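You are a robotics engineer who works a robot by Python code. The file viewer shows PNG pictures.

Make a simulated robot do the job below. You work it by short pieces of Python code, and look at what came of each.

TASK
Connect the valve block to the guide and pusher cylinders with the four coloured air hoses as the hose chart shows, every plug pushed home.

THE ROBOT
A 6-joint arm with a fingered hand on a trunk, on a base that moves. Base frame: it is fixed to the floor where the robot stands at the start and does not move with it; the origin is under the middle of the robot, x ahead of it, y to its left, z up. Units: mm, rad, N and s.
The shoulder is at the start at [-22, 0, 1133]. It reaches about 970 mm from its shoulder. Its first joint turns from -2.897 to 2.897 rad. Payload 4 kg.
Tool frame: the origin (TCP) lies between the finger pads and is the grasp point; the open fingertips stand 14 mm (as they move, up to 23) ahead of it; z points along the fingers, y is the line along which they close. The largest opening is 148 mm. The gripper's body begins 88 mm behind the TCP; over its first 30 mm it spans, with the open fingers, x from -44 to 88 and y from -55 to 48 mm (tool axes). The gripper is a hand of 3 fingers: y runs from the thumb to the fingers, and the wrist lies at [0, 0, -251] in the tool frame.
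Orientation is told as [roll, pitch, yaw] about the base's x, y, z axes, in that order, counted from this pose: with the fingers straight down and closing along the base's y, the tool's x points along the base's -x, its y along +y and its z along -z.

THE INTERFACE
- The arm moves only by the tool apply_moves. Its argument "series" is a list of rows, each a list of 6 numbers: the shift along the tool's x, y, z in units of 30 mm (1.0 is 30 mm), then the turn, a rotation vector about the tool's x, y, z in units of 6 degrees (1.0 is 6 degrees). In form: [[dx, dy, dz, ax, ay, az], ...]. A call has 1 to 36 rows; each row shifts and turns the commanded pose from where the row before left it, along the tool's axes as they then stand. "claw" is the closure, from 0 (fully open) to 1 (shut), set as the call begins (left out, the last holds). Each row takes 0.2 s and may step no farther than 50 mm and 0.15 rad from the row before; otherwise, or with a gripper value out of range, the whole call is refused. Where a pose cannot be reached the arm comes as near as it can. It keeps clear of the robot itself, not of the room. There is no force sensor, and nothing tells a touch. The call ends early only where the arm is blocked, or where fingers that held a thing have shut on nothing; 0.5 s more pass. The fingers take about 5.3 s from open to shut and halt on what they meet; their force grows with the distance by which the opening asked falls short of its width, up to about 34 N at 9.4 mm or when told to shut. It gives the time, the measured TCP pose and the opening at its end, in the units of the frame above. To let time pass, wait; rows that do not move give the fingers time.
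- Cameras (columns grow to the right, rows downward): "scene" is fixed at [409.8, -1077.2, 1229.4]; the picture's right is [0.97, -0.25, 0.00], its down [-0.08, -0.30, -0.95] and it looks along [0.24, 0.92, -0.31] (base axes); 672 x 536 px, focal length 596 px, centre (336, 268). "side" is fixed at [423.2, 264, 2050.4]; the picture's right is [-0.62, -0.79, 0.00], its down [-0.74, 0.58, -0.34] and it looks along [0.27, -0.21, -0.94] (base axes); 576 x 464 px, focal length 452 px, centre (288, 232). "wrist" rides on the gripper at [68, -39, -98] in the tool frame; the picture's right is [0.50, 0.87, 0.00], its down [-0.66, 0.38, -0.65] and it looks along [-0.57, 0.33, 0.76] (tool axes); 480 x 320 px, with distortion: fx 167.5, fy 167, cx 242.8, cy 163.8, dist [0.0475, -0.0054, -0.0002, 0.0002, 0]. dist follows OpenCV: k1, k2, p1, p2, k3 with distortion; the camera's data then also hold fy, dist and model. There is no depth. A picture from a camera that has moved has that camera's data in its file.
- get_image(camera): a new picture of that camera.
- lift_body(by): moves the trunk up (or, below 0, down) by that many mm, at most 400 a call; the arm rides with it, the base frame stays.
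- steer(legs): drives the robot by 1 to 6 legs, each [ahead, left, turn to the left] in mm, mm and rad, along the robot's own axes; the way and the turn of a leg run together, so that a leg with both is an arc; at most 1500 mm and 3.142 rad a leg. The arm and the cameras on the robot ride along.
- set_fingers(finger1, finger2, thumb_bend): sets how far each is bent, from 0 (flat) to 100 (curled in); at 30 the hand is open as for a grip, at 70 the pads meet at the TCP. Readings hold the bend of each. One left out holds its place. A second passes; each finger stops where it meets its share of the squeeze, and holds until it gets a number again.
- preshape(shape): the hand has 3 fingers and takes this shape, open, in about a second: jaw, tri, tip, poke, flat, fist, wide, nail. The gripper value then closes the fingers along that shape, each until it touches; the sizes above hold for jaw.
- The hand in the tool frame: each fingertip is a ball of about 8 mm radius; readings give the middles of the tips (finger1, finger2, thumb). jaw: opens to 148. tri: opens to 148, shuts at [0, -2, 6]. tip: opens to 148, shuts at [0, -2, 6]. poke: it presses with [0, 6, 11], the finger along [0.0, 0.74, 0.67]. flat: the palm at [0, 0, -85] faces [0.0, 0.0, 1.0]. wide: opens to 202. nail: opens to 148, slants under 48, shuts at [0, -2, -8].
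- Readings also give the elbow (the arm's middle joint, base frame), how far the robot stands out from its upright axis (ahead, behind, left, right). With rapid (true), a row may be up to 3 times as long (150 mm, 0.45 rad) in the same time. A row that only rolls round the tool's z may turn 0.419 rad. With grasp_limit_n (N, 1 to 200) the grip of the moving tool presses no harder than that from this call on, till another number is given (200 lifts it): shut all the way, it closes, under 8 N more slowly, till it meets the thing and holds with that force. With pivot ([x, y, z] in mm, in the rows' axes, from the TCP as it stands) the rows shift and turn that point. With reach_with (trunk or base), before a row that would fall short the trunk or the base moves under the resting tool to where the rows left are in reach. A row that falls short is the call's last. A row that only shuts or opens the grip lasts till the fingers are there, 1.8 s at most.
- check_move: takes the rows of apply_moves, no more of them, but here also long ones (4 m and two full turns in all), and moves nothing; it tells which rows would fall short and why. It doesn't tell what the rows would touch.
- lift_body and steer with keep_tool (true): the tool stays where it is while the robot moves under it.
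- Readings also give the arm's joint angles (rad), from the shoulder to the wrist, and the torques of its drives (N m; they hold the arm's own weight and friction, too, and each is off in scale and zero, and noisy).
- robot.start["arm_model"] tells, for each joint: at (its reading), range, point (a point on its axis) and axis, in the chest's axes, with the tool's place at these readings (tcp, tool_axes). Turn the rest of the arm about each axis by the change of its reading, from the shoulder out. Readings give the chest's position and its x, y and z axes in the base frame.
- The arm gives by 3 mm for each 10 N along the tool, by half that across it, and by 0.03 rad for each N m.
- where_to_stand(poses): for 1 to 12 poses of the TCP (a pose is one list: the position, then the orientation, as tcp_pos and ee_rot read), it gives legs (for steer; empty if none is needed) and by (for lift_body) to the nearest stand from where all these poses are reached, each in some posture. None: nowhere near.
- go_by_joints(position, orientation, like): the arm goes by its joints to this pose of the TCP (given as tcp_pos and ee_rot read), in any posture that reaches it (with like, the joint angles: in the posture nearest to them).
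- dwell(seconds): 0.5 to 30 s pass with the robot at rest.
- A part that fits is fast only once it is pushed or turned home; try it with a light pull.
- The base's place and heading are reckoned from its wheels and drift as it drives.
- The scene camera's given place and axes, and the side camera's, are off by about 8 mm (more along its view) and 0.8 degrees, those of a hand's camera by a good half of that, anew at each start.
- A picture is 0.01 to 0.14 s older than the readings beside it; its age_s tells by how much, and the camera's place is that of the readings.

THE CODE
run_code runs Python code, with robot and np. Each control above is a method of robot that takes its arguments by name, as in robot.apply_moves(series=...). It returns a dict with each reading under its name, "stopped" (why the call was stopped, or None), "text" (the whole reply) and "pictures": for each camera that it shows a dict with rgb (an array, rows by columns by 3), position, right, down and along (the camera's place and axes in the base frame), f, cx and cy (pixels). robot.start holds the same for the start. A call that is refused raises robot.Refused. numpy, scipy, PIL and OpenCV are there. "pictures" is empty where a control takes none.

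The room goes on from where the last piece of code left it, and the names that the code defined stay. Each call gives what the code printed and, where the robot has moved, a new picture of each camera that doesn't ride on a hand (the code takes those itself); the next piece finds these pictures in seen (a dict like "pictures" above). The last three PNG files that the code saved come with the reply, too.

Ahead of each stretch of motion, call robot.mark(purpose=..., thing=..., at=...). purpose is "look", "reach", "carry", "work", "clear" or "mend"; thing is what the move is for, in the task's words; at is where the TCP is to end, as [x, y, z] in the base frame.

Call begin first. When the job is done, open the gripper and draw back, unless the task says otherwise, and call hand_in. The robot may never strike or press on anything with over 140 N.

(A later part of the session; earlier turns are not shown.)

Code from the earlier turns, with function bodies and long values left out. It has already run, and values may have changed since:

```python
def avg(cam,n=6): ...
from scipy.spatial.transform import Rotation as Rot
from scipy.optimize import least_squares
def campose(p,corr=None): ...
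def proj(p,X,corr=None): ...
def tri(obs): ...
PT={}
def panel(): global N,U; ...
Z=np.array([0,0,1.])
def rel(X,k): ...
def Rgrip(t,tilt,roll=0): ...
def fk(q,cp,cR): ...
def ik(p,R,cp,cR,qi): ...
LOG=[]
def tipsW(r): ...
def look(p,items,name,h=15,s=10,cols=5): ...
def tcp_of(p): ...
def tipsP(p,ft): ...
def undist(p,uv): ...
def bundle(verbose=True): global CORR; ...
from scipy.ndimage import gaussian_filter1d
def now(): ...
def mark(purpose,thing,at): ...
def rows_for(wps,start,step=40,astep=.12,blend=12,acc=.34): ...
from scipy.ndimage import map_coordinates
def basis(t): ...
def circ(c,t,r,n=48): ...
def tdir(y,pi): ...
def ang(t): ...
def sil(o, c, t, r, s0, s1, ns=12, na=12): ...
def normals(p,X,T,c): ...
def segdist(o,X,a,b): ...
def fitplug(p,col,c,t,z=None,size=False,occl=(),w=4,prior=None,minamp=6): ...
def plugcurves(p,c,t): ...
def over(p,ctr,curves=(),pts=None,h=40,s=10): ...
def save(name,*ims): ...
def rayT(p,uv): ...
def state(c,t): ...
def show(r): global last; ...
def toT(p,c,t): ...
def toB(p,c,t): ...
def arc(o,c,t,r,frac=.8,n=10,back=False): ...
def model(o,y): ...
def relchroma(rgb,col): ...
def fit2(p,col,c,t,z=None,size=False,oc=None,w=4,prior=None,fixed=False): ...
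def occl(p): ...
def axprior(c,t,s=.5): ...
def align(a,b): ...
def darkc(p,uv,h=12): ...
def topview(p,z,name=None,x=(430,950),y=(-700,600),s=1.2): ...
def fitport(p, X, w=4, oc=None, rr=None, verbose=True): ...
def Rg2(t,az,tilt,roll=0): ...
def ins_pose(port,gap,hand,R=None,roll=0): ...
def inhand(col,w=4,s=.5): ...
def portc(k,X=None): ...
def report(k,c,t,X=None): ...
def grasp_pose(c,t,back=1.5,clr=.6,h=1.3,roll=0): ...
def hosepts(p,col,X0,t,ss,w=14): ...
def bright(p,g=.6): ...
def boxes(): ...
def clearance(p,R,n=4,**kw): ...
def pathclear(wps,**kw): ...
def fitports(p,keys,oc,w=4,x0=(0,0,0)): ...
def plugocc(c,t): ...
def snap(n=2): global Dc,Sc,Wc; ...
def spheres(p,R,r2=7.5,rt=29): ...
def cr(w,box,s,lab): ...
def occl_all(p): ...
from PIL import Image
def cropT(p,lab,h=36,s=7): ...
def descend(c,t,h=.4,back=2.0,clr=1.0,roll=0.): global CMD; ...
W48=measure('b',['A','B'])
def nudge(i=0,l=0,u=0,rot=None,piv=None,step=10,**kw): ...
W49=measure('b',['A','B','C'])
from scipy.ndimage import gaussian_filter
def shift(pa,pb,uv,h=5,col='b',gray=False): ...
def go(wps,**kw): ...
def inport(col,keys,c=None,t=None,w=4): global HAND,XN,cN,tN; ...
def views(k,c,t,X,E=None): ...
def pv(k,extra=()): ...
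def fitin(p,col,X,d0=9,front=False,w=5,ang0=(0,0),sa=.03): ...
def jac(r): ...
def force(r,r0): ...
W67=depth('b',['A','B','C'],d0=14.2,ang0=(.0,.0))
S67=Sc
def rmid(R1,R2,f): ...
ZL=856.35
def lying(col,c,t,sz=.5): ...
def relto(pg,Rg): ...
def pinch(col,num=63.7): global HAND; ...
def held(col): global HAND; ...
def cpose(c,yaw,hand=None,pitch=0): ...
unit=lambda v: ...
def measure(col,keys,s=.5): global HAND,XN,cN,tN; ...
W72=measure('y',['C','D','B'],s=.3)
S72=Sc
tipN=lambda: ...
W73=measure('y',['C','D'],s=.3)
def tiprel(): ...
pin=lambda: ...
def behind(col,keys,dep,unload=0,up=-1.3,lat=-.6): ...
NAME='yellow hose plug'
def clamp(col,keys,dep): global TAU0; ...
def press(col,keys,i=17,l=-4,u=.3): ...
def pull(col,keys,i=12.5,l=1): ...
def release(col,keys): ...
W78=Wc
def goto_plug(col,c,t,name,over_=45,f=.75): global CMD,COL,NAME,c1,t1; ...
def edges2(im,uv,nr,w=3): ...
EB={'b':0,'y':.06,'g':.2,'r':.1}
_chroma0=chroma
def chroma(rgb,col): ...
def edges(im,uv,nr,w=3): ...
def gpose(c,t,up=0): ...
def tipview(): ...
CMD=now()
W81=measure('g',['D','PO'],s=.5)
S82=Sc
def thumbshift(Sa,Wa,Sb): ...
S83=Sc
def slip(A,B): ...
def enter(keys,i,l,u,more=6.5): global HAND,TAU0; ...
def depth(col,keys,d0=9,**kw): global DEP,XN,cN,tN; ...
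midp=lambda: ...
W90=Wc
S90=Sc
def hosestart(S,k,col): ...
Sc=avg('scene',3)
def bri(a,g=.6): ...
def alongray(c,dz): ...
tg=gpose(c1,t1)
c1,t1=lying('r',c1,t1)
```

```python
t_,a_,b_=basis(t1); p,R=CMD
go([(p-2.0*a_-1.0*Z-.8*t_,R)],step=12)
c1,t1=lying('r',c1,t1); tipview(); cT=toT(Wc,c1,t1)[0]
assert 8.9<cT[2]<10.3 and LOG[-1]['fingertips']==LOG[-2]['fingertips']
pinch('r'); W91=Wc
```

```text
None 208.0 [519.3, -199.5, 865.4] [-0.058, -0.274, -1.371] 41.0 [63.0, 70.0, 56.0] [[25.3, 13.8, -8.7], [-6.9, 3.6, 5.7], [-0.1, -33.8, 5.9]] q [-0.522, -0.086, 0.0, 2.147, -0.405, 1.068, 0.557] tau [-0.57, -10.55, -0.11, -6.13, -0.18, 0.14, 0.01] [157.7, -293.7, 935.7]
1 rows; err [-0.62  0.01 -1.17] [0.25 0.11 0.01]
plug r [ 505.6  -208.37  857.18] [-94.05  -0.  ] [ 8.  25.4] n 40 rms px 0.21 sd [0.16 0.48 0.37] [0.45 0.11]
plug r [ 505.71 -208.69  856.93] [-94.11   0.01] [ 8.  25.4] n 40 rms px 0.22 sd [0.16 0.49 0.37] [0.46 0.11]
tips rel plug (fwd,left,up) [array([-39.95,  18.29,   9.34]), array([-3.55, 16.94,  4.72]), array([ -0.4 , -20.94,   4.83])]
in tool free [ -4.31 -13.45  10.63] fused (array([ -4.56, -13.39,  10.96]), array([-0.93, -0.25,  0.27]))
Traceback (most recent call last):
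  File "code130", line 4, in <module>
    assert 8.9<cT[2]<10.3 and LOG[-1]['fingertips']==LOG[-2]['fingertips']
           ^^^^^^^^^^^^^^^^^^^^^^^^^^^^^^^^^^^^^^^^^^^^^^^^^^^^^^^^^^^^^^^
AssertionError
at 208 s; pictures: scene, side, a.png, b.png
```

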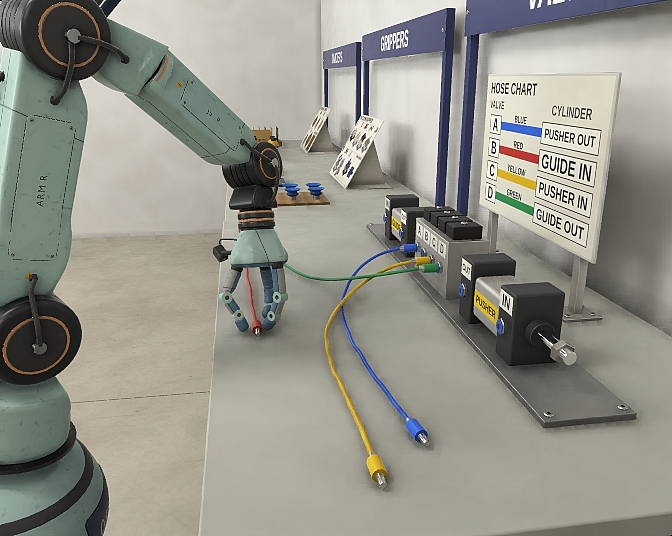

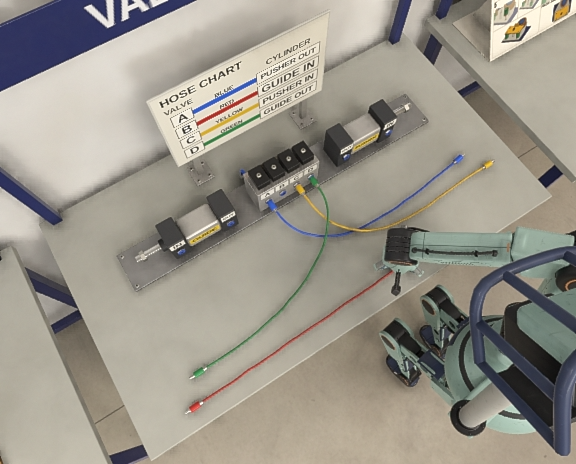

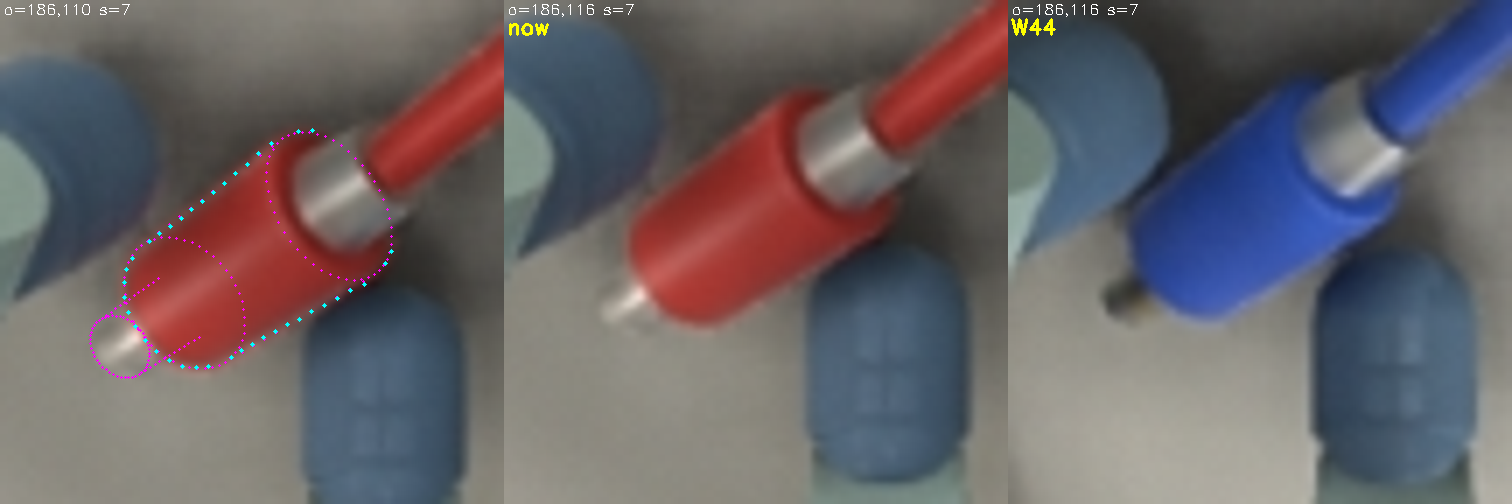

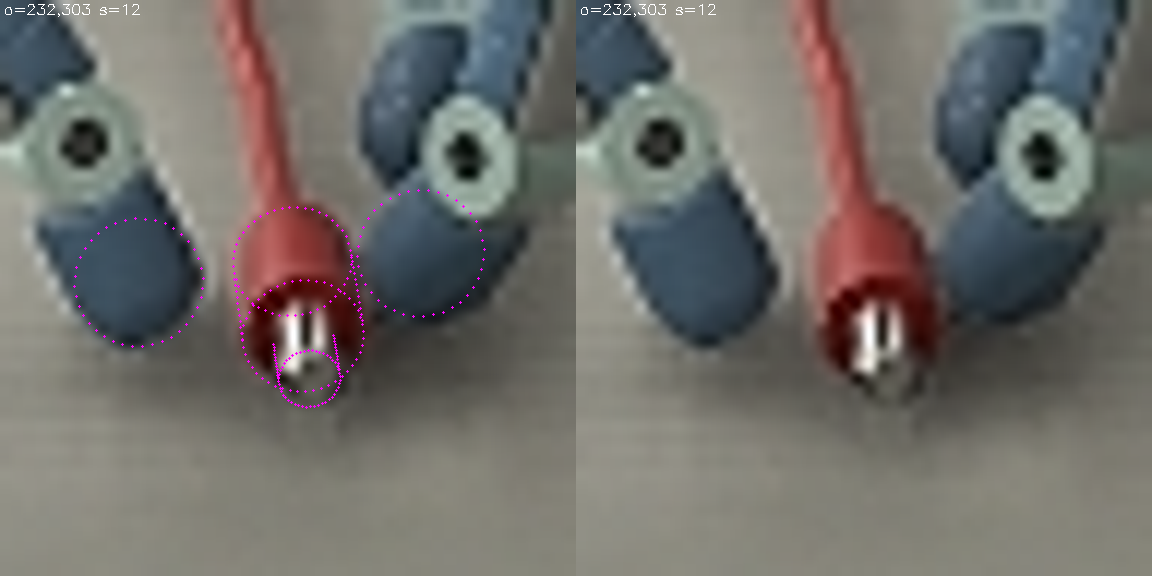

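```python
p,R=CMD; Sa=Sc
go([(p-1.2*Z,R)],step=12)
c1,t1=lying('r',c1,t1); tipview(); cT=toT(Wc,c1,t1)[0]
dv=shift(Sa,Sc,(232+465/12,303+155/12),5,gray=True); print('scene shift mm',dv*1.57)
assert .5<dv[1]*1.57<1.8 and LOG[-1]['fingertips']==LOG[-2]['fingertips']
pinch('r'); W91=Wc
```

```text
None 208.5 [519.7, -199.6, 864.2] [-0.058, -0.274, -1.371] 41.0 [63.0, 70.0, 56.0] [[25.3, 13.8, -8.7], [-6.9, 3.6, 5.7], [-0.1, -33.8, 5.9]] q [-0.522, -0.086, 0.0, 2.149, -0.405, 1.065, 0.559] tau [-0.22, -10.05, -0.22, -6.41, -0.16, 0.1, -0.01] [157.6, -293.7, 935.7]
1 rows; err [ 0.06  1.2  -1.97] [0.25 0.13 0.01]
plug r [ 506.45 -207.13  856.14] [-94.26   0.  ] [ 8.  25.4] n 40 rms px 0.18 sd [0.15 0.46 0.35] [0.41 0.11]
plug r [ 506.41 -206.97  856.24] [-94.24   0.  ] [ 8.  25.4] n 40 rms px 0.17 sd [0.13 0.39 0.29] [0.41 0.11]
tips rel plug (fwd,left,up) [array([-39.46,  18.22,   8.01]), array([-3.06, 16.95,  3.4 ]), array([  0.18, -20.92,   3.52])]
in tool free [ -4.55 -13.33   9.69] fused (array([ -4.42, -13.35,   9.55]), array([-0.93, -0.25,  0.27]))
scene shift mm [-0.05  0.53]
None 209.8 [519.9, -199.4, 864.6] [-0.058, -0.272, -1.371] 28.8 [63.0, 68.0, 63.0] [[25.3, 13.8, -8.7], [-7.7, 7.6, 7.7], [0.7, -18.9, 4.6]] q [-0.522, -0.086, 0.0, 2.147, -0.403, 1.066, 0.557] tau [0.07, -9.33, -0.24, -5.61, -0.16, 0.15, 0.05] [157.7, -293.6, 935.7]
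plug r [ 507.45 -205.73  858.3 ] [-97.28  -0.78] [ 8.  25.4] n 18 rms px 0.09 sd [0.51 0.74 0.82] [1.36 1.67]
plug r [ 507.6  -205.94  858.05] [-97.24  -0.71] [ 8.  25.4] n 18 rms px 0.1 sd [0.55 0.81 0.89] [1.37 1.68]
tips rel plug (fwd,left,up) [array([-39.09,  15.22,   5.22]), array([-2.52, 20.  , -0.83]), array([-2.99, -7.88,  1.41])]
HAND (array([ -4.05, -12.23,   7.04]), array([-0.91, -0.3 ,  0.29])) tcp moved [-0.  -0.  -0.2] d 27.971771484838065
at 210 s; pictures: scene, side, b.png, a.png
```

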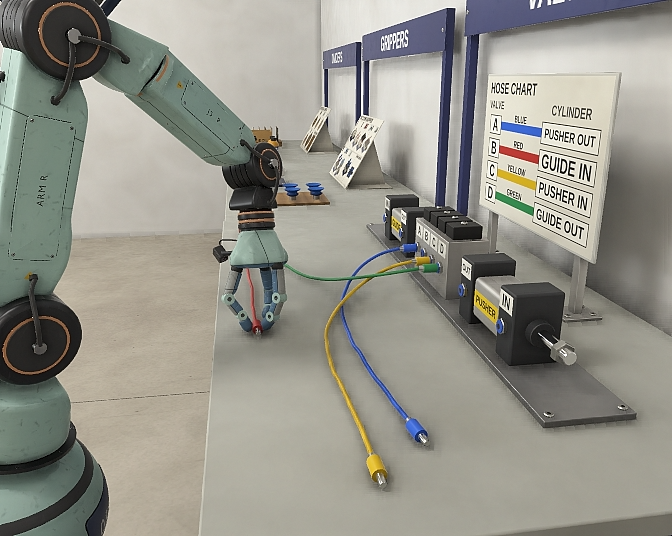

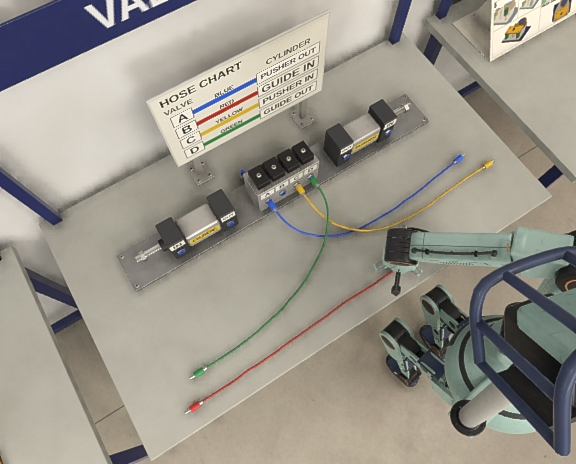

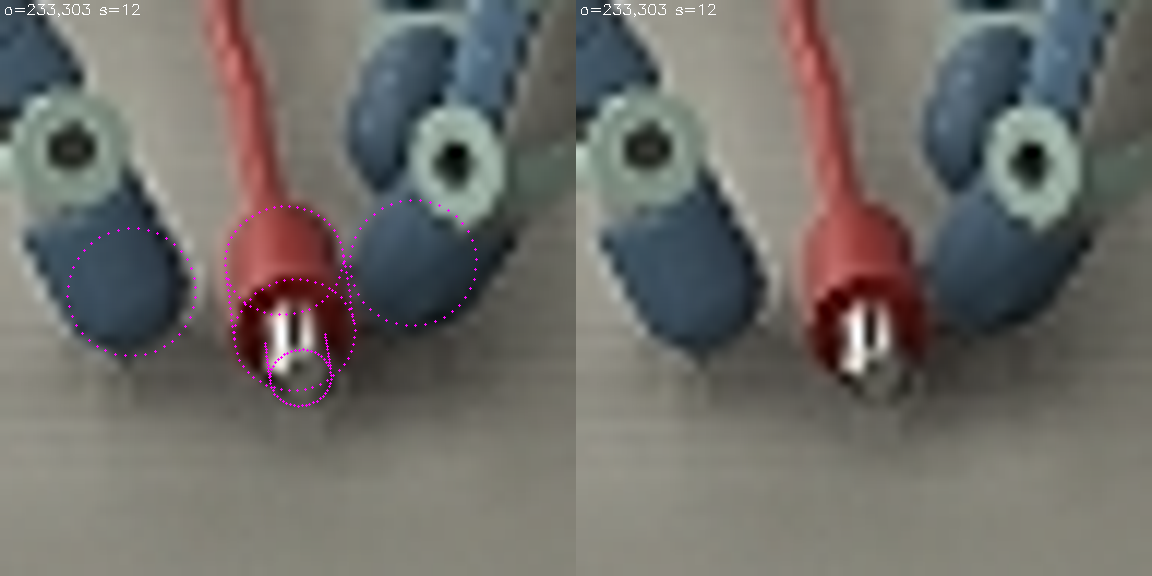

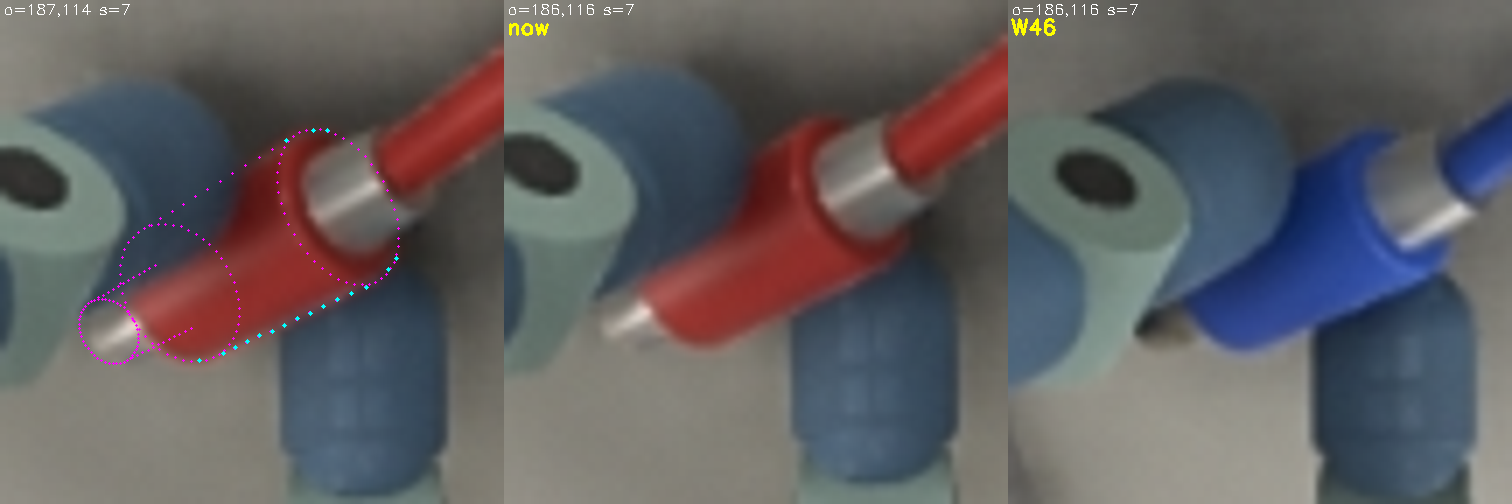

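```python
HAND=(np.array([-4.3,-12.7,7.6]),unit([-.93,-.28,.26]))
H2=(HAND[0],unit([-.94,-.29,.2]))
pI,RI_=ins_pose(PT['B'],8,H2); pH,_=ins_pose(PT['B'],-10,H2,RI_); print(clearance(pH,RI_,rt=27,r2=10))
CMD=now(); p,R=CMD
wps=[(p+Z*22,R),cpose([640,-185,922],-62),cpose([735,-120,936],-33),cpose([783,-58,932],-10),(pI-N*12+Z*2,RI_),(pI,RI_)]
print(pathclear(wps,rt=25,r2=7))
mark('carry',NAME,pI)
go(wps,step=40,astep=.12,blend=8)
EXTRA=[(PT[k],PT[k]-N*34,9.) for k in 'ACD']
W92=measure('r',['B','GO'],s=.5); S92=Sc
Image.fromarray(np.uint8(Wc['rgb'])).resize((960,640),Image.LANCZOS).save('c.png')
```

```text
[(2.6, 'F2dip', 'A'), (4.6, 'F2pip', 'valve'), (9.0, 'Ttip', 'B'), (9.3, 'F2dip', 'valve')]
(19.9, 'F2dip', 'A')
None 214.2 [807.9, -40.3, 917.4] [-0.064, -0.19, 0.21] 34.7 [63.0, 71.0, 59.0] [[25.3, 13.8, -8.7], [-6.6, 0.1, 5.1], [0.4, -25.4, 5.7]] q [-0.475, 0.538, 0.0, 0.983, -0.22, 1.257, -1.269] tau [-1.12, -22.74, -0.23, -7.75, -0.22, -0.23, 0.05] [157.7, -293.7, 935.7]
17 rows; err [-1.1  -2.15  1.79] [-0.32  0.14 -0.01]
plug r [817.6  -53.54 912.42] [-2.61 -0.07] [ 8.  25.4] n 21 rms px 0.12 sd [0.43 0.22 0.48] [0.94 1.63]
tips rel plug (fwd,left,up) [array([-37.95,  19.25,   8.97]), array([-1.61, 13.7 ,  2.33]), array([ -2.01, -12.75,   2.05])]
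in hand (array([ -4.29, -13.41,   7.91]), array([-0.95, -0.24,  0.2 ]))
ports shift (in,left,up) [ 0.56 -0.94  0.18] sd [0.23 0.16 0.2 ] n [13, 39] rms 0.37
tip rel port (in,left,up) [-9.24 -0.68  1.36] yaw,pitch off [ 2.86 -0.07]
at 214 s; pictures: scene, side, a.png, b.png, c.png
```

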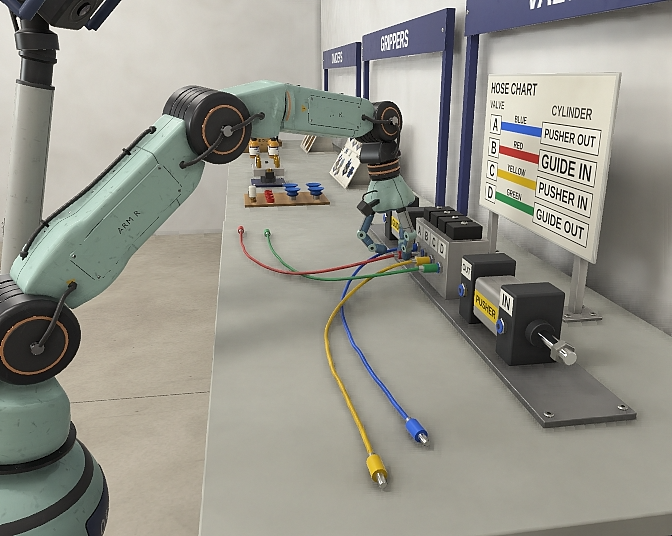

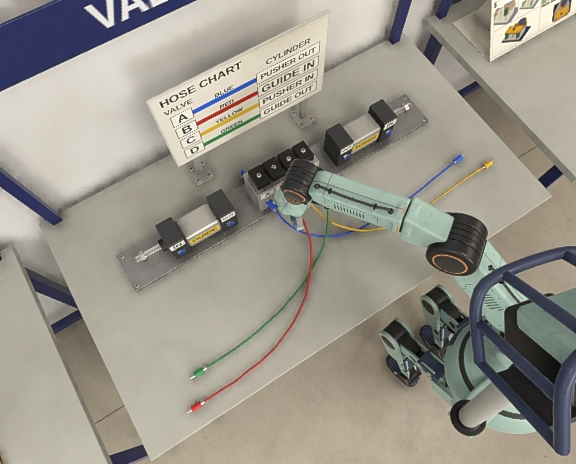

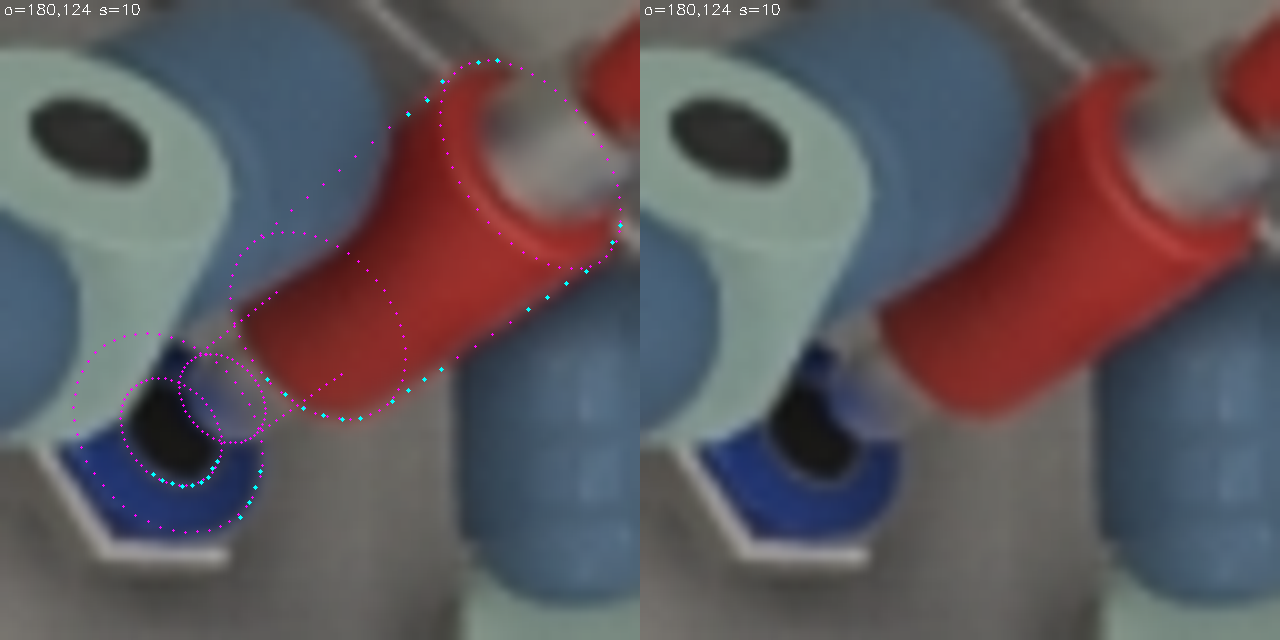

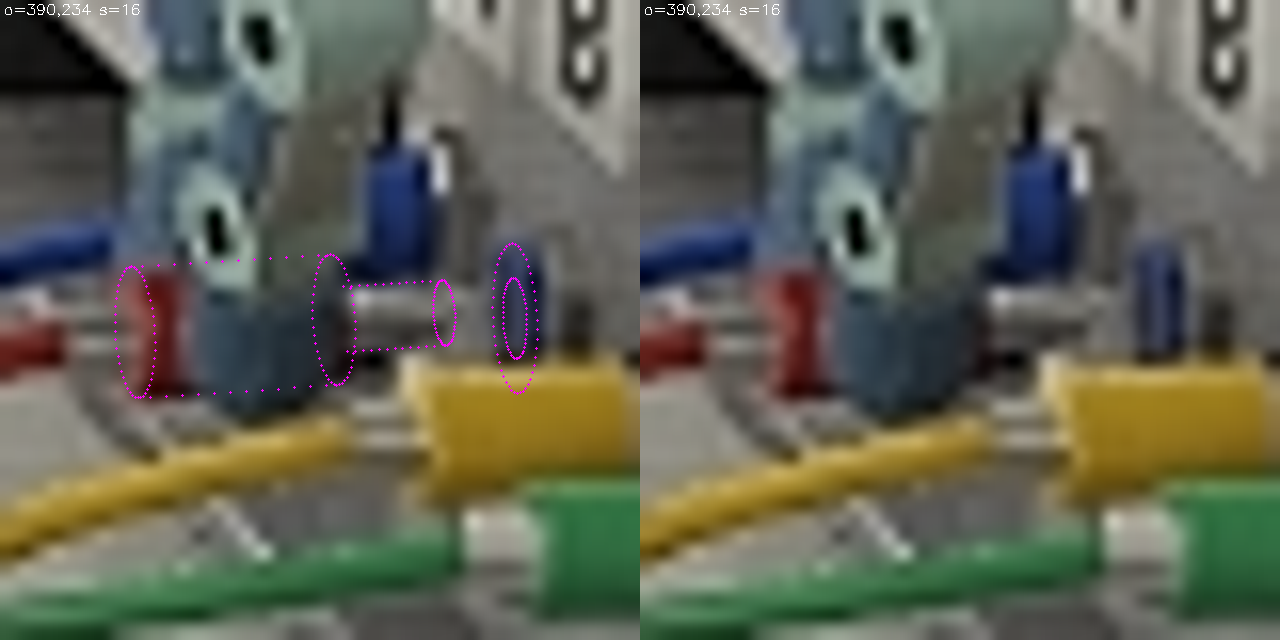

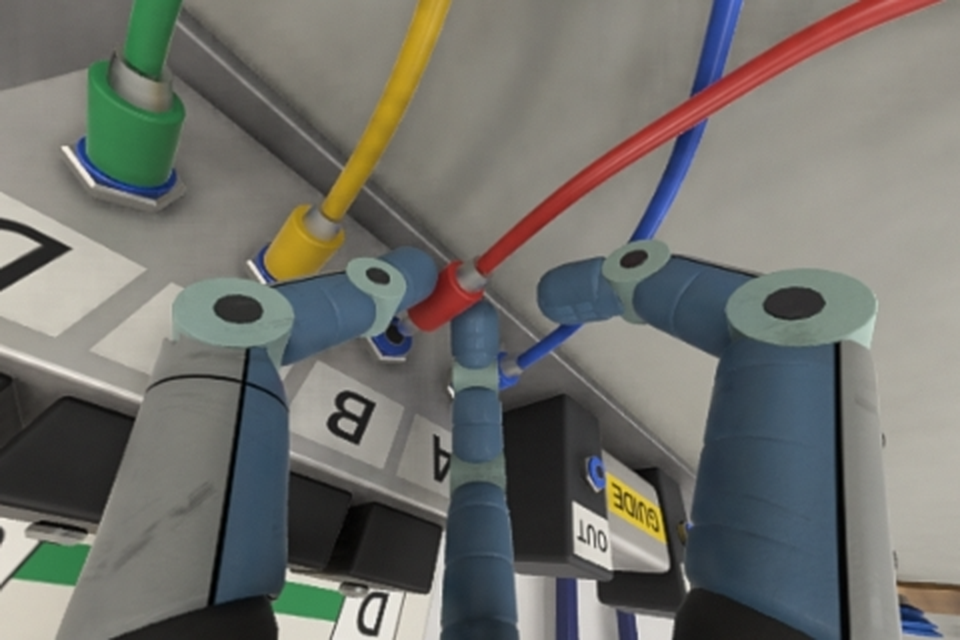

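```python
mark('work','red hose plug into valve port B',ins_pose(PT['B'],-8,HAND)[0])
nudge(7.2,.3,-1.2,rot=(0,.5,-2.6),piv=tipN(),step=14)
W93=measure('r',['B','GO'],s=.3); S93=Sc; slip(W92,W93); print(thumbshift(S92,W92,S93))
```

```text
None 214.9 [816.6, -40.6, 919.9] [-0.063, -0.189, 0.168] 34.7 [63.0, 71.0, 59.0] [[25.3, 13.8, -8.7], [-6.6, 0.1, 5.1], [0.4, -25.4, 5.7]] q [-0.469, 0.572, 0.0, 0.916, -0.223, 1.29, -1.236] tau [-1.3, -23.34, -0.42, -7.82, -0.19, -0.23, 0.03] [157.8, -293.6, 935.7]
2 rows; err [-2.04 -2.24  3.26] [-0.27 -0.35  0.05]
plug r [824.06 -52.84 913.04] [-5.57  0.22] [ 8.  25.4] n 21 rms px 0.12 sd [0.29 0.16 0.34] [0.91 1.55]
tips rel plug (fwd,left,up) [array([-38.11,  19.  ,   9.14]), array([-1.77, 13.73,  2.3 ]), array([ -1.97, -12.72,   1.98])]
in hand (array([ -4.35, -13.47,   7.87]), array([-0.95, -0.25,  0.19]))
ports shift (in,left,up) [-0.49  0.62  0.34] sd [0.22 0.19 0.26] n [5, 41] rms 0.44
tip rel port (in,left,up) [-1.79 -2.32  1.96] yaw,pitch off [-0.1   0.22]
rear shift: fwd mm 0.12 perp px (+ = up/left) 0.01
[-0.09  0.28]
at 215 s; pictures: scene, side, a.png, b.png
```

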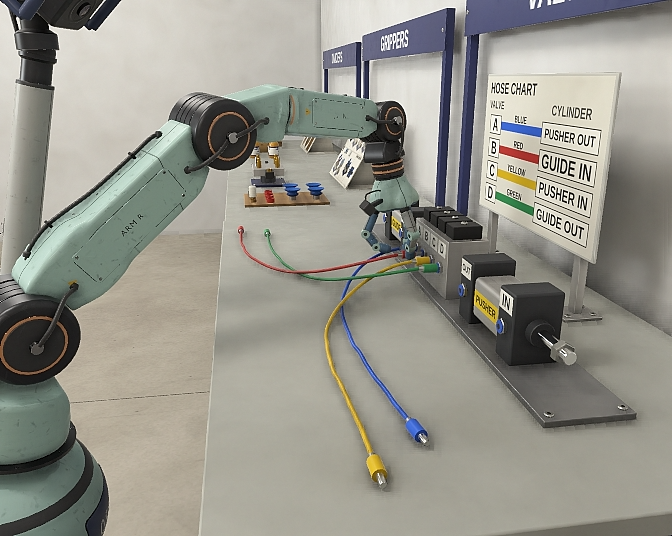

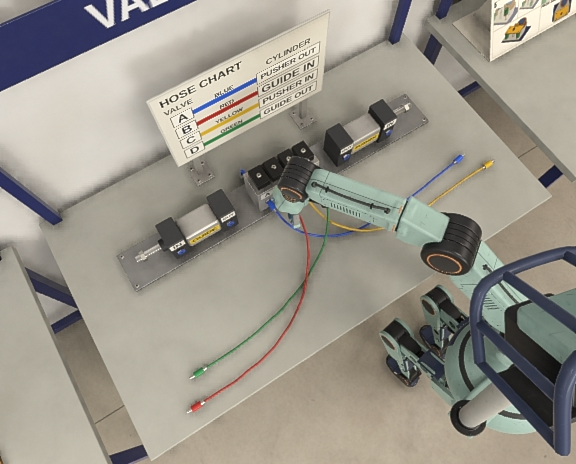

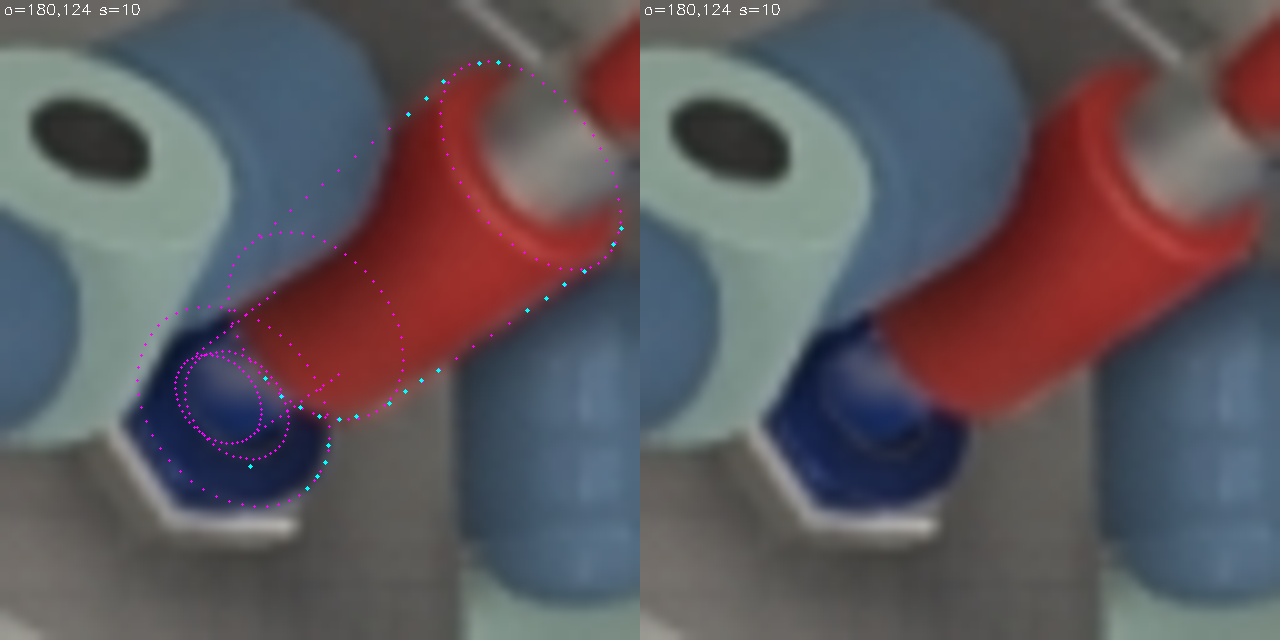

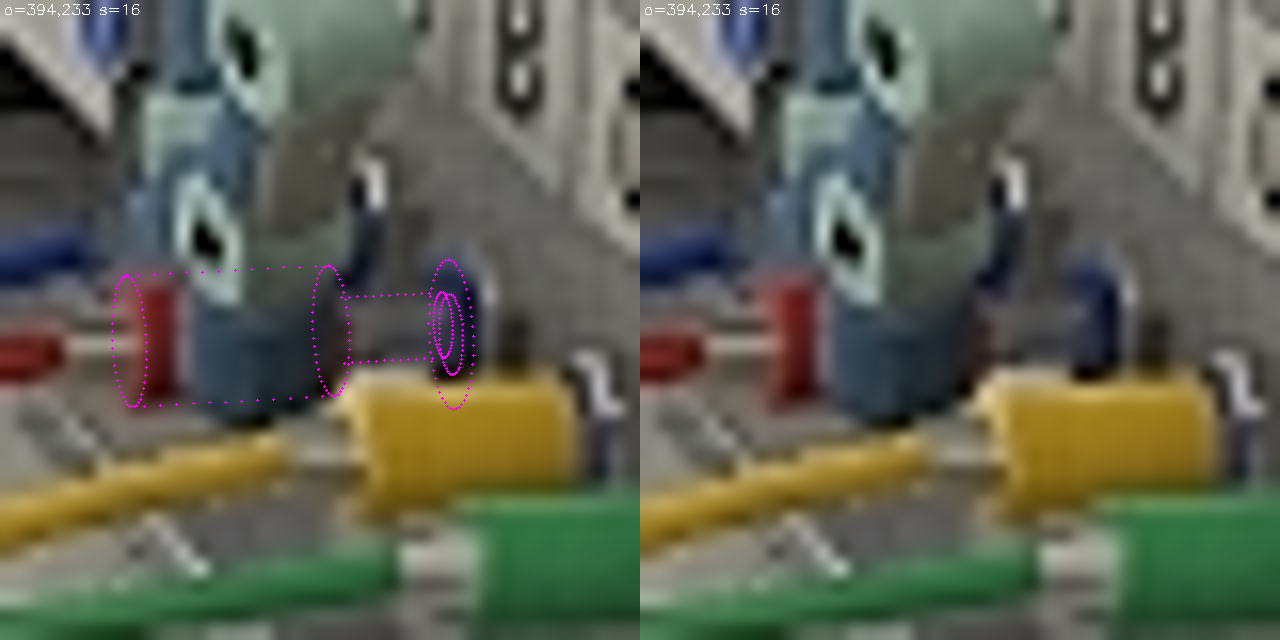

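```python
us=np.arange(26,-166,-.5); zs=np.arange(53,14,-.5)
GRID=PT['A']+9.6*N+us[None,:,None]*U+zs[:,None,None]*Z
def rect(p,d,G=None,rv=None):
    G=GRID if G is None else G; X=G+d
    if rv is not None: o=tcp_of(p)[0]; X=(X-o)@Rot.from_rotvec(rv).as_matrix().T+o
    uv=proj(p,X)-.5; L=np.log(p['rgb'].astype(float).mean(2)+10)
    return map_coordinates(L,[uv[...,1],uv[...,0]],order=1,mode='nearest'),uv
def rmask(p,d,G=None):
    G=GRID if G is None else G; o,_=campose(p); _,uv=rect(p,d,G); Q=(G+d).reshape(-1,3)
    ok=((uv[...,0]>4)&(uv[...,0]<475)&(uv[...,1]>4)&(uv[...,1]<315)).ravel()
    for a,b,r in occl_all(p): ok&=segdist(o,Q,a,b)>r+3
    return ok.reshape(G.shape[:2])
def hp(I,m): 
    w=m.astype(float); return gaussian_filter(I*w,1.5)/(gaussian_filter(w,1.5)+1e-6)-gaussian_filter(I*w,7)/(gaussian_filter(w,7)+1e-6)
acc=0;cnt=0;ims=[]
for p,keys in((W48,['A','B','C']),(W49,['A','B','C']),(W72,['C','D']),(W73,['C','D'])):
    X,_=fitports(p,keys,occl_all(p)+plugocc(PT[keys[0]]-30*N,N)); d=X-PT[keys[0]]; m=rmask(p,d); I,_=rect(p,d); h=hp(I,m); acc=acc+h*m; cnt=cnt+m; ims.append(np.clip(128+h*m*250,0,255))
TEMPL=acc/np.maximum(cnt,1); TM=cnt>0
def fitface(p,x0=(0,0,0)):
    B=np.array([N,U,Z]); m=rmask(p,np.array(x0,float)@B)&TM; T=TEMPL
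    def f(y): return np.r_[(hp(rect(p,y[:3]@B,rv=y[3:]/1000)[0],m)-T)[m]/.15,y[:3]/1.2,y[3:]/1.5]
    s=least_squares(f,np.r_[x0,0,0,0]+.01,loss='soft_l1',diff_step=None,jac='2-point'); print('face shift',s.x,'sd',np.sqrt(np.diag(np.linalg.inv(s.jac.T@s.jac)))[:3],'n',m.sum())
    return s.x[:3]@B,np.clip(128+hp(rect(p,s.x[:3]@B,rv=s.x[3:]/1000)[0],m)*m*250,0,255)
for p in(W48,W49,W72,W73,W81): fitface(p)
for p in(W92,W93):
    d,im=fitface(p); ims.append(im); c,t=toB(p,*HAND); report('B',c,t,PT['B']+d)
save('a.png',np.uint8(np.kron(np.vstack([np.hstack(ims[i:i+2]) for i in(0,2,4)]),np.ones((2,2))))[...,None].repeat(3,2))
m=c+t*12; save('b.png',over(W93,m,plugcurves(W93,c,t)+portc('B',PT['B']+d),h=24,s=12),over(S93,m,plugcurves(S93,c-d,t)+portc('B',PT['B']),h=18,s=16))
```

```text
ports shift (in,left,up) [-0.46 -0.8   0.19] sd [0.14 0.05 0.11] n [6, 48, 48] rms 0.3
ports shift (in,left,up) [-0.28 -0.46 -0.56] sd [0.14 0.05 0.13] n [4, 48, 48] rms 0.28
ports shift (in,left,up) [ 0.58  0.34 -0.73] sd [0.27 0.08 0.22] n [8, 47] rms 0.14
ports shift (in,left,up) [-0.14  1.09  0.43] sd [0.26 0.08 0.25] n [5, 48] rms 0.15
face shift [-2.23 -2.33  0.97  8.92  0.66 21.1 ] sd [0.07 0.04 0.08] n 10258
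face shift [-1.77 -1.48  0.1   5.63 -0.05 12.04] sd [0.07 0.04 0.07] n 10960
face shift [ 0.02  0.82  0.23 -0.41 17.95 -1.84] sd [0.16 0.06 0.22] n 11678
face shift [-0.79  1.44  1.27 -0.07 15.88  0.3 ] sd [0.14 0.06 0.2 ] n 11819
face shift [-1.05 -0.24 -0.31 -0.77 -0.46  4.54] sd [0.51 0.19 0.23] n 6671
face shift [-3.59 -3.37  2.14 -0.2  -0.82  0.85] sd [0.21 0.11 0.14] n 1808
tip rel port (in,left,up) [-5.01  1.51 -0.4 ] yaw,pitch off [2.44 0.22]
face shift [ 0.83 -0.75 -0.26  0.1  -0.   -0.04] sd [1.05 0.31 0.48] n 1259
tip rel port (in,left,up) [-3.11 -0.95  2.56] yaw,pitch off [-0.1   0.22]
at 215 s; pictures: a.png, b.png
```

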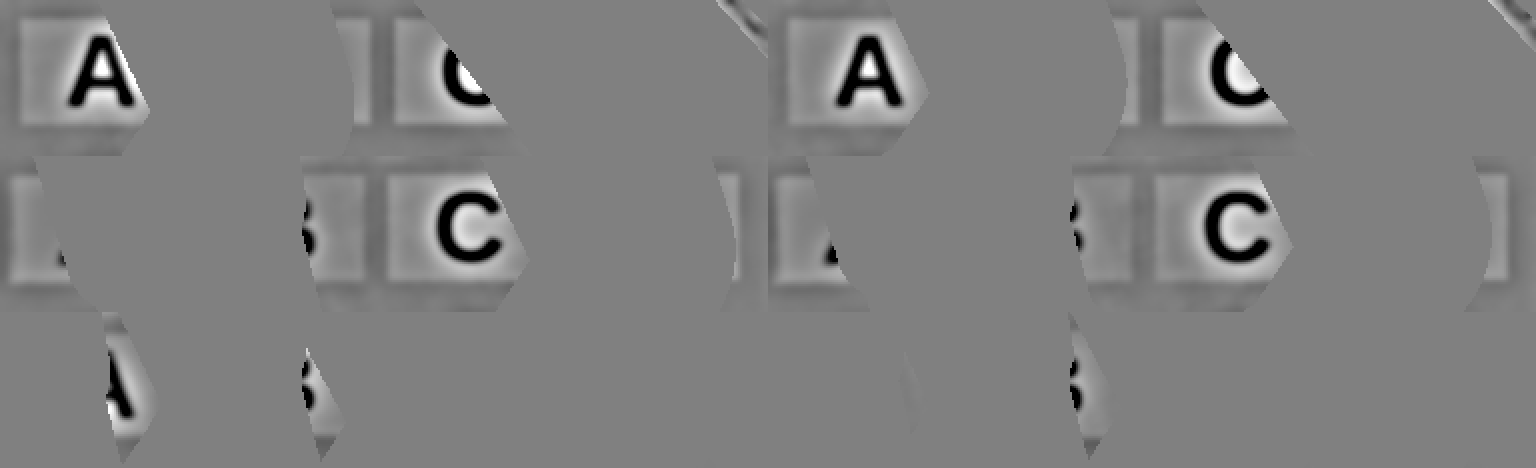

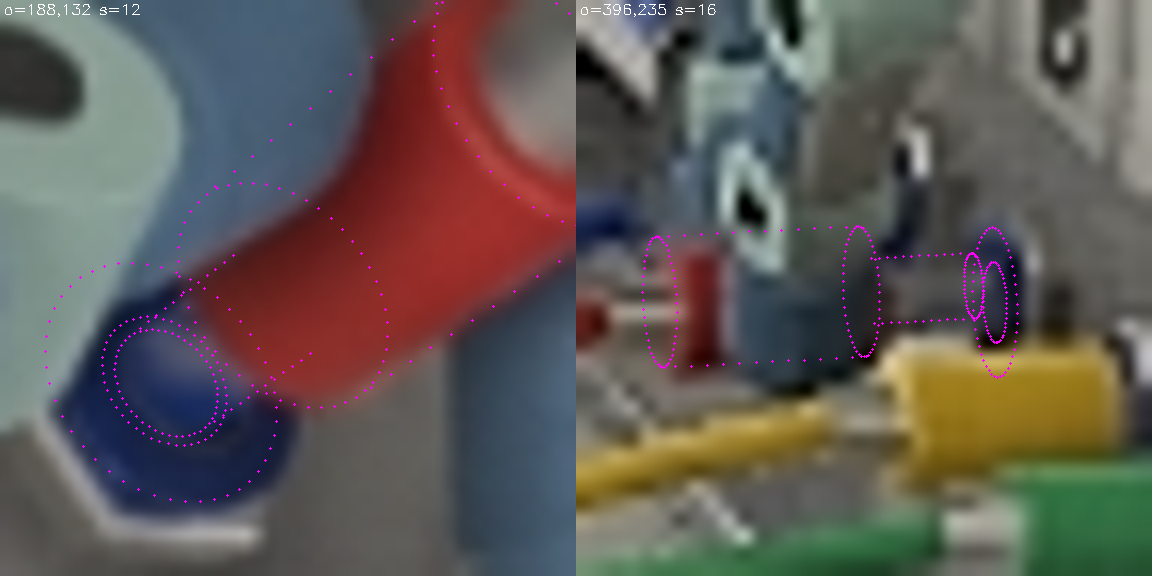

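```python
nudge(0,2.1,-1.4,step=14)
W94=measure('r',['B','GO'],s=.3); S94=Sc; slip(W93,W94); print(force(last,LOG[-2]))
```

```text
None 215.6 [818.7, -36.6, 916.7] [-0.063, -0.189, 0.168] 34.7 [63.0, 71.0, 59.0] [[25.3, 13.8, -8.7], [-6.6, 0.1, 5.1], [0.4, -25.4, 5.7]] q [-0.475, 0.581, 0.0, 0.909, -0.225, 1.29, -1.232] tau [-1.48, -23.41, -0.15, -8.02, -0.2, -0.32, 0.03] [157.8, -293.5, 935.7]
1 rows; err [-0.86 -2.52  0.56] [-0.4  -0.35  0.2 ]
plug r [825.5  -50.96 908.73] [-5.73  1.04] [ 8.  25.4] n 20 rms px 0.14 sd [0.28 0.16 0.34] [0.96 1.66]
tips rel plug (fwd,left,up) [array([-38.1 ,  18.76,   9.88]), array([-1.82, 13.67,  2.53]), array([ -1.89, -12.78,   2.27])]
in hand (array([ -4.34, -13.41,   8.1 ]), array([-0.95, -0.25,  0.18]))
ports shift (in,left,up) [-0.27 -1.08 -1.75] sd [0.21 0.22 0.27] n [4, 43] rms 0.42
tip rel port (in,left,up) [-0.76  1.31  0.13] yaw,pitch off [-0.26  1.04]
rear shift: fwd mm -0.16 perp px (+ = up/left) -0.2
[0.27 0.23 0.25]
at 216 s; pictures: scene, side, a.png, b.png
```

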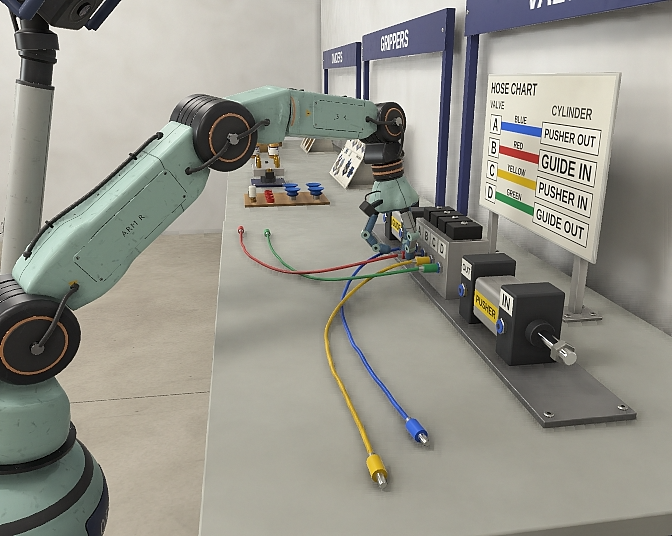

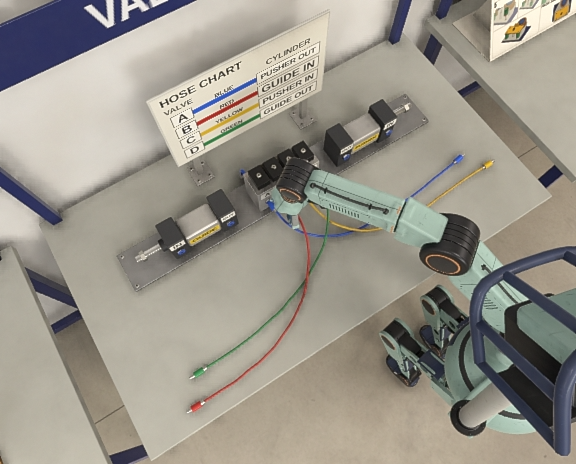

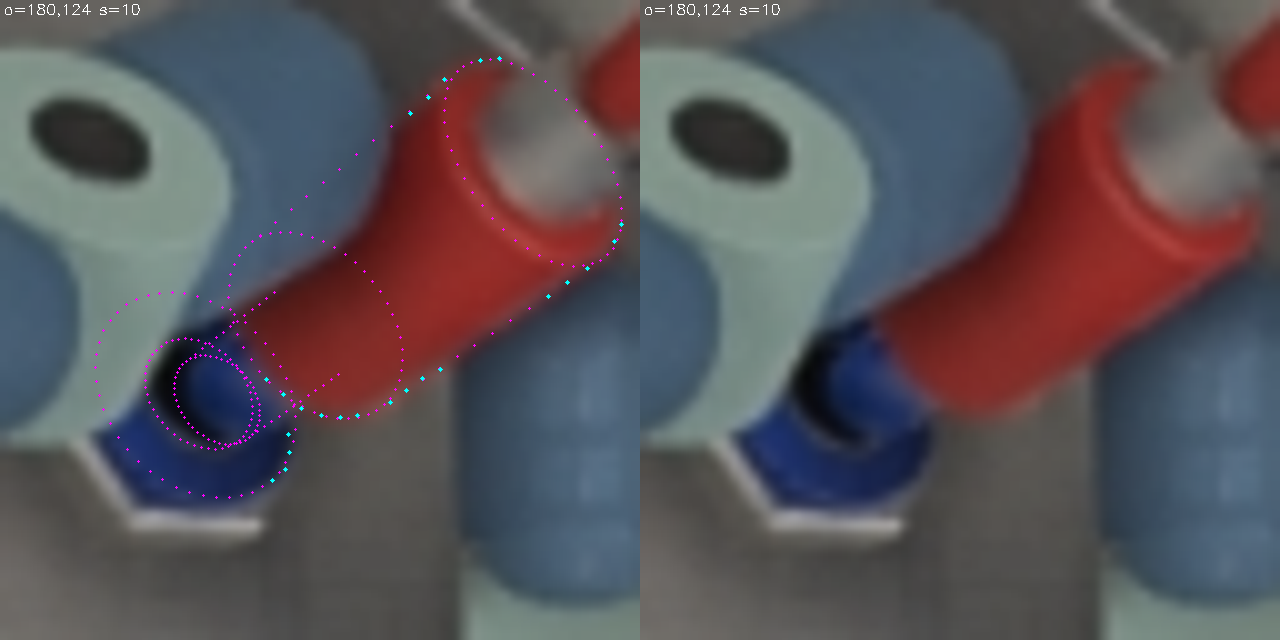

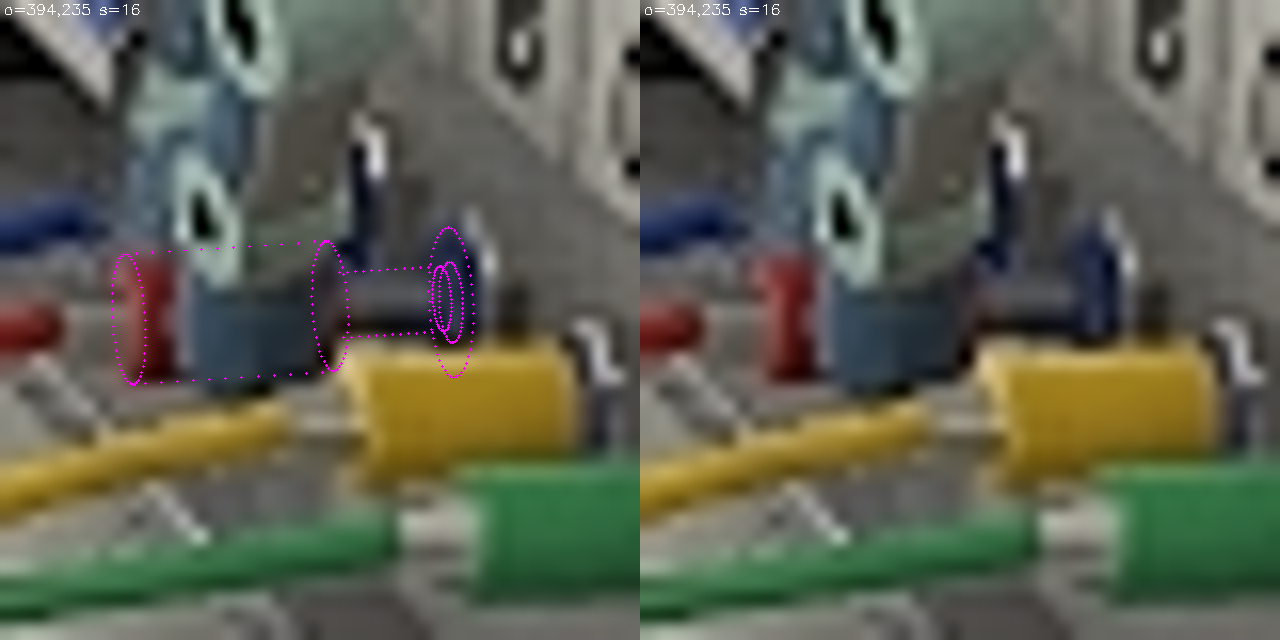

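```python
nudge(1.5,-.1,-.2,step=14)
W95=measure('r',['B','GO'],s=.3); S95=Sc; slip(W94,W95); print(force(last,LOG[-3]))
```

```text
None 216.4 [818.8, -38.1, 918.0] [-0.063, -0.187, 0.168] 34.7 [63.0, 71.0, 59.0] [[25.3, 13.8, -8.7], [-4.4, 0.3, 4.5], [0.4, -25.4, 5.7]] q [-0.473, 0.585, 0.0, 0.901, -0.223, 1.295, -1.234] tau [-0.55, -22.89, -0.18, -8.87, -0.4, -0.68, -0.06] [156.7, -294.4, 935.9]
1 rows; err [-1.58 -1.7   2.16] [-0.44 -0.3   0.15]
plug r [826.2  -50.15 909.55] [-4.45  1.26] [ 8.  25.4] n 19 rms px 0.11 sd [0.3  0.16 0.36] [0.91 1.68]
tips rel plug (fwd,left,up) [array([-37.52,  19.4 ,  10.61]), array([-3.67, 13.14,  3.32]), array([ -2.09, -12.98,   2.88])]
in hand (array([ -4.22, -13.11,   8.66]), array([-0.96, -0.23,  0.17]))
ports shift (in,left,up) [-0.7  -0.47 -0.16] sd [0.26 0.37 0.31] n [4, 41] rms 0.43
tip rel port (in,left,up) [ 0.28  2.18 -0.54] yaw,pitch off [1.02 1.26]
rear shift: fwd mm -0.4 perp px (+ = up/left) -0.27
[2.22 0.32 0.46]
at 216 s; pictures: scene, side, a.png, b.png
```

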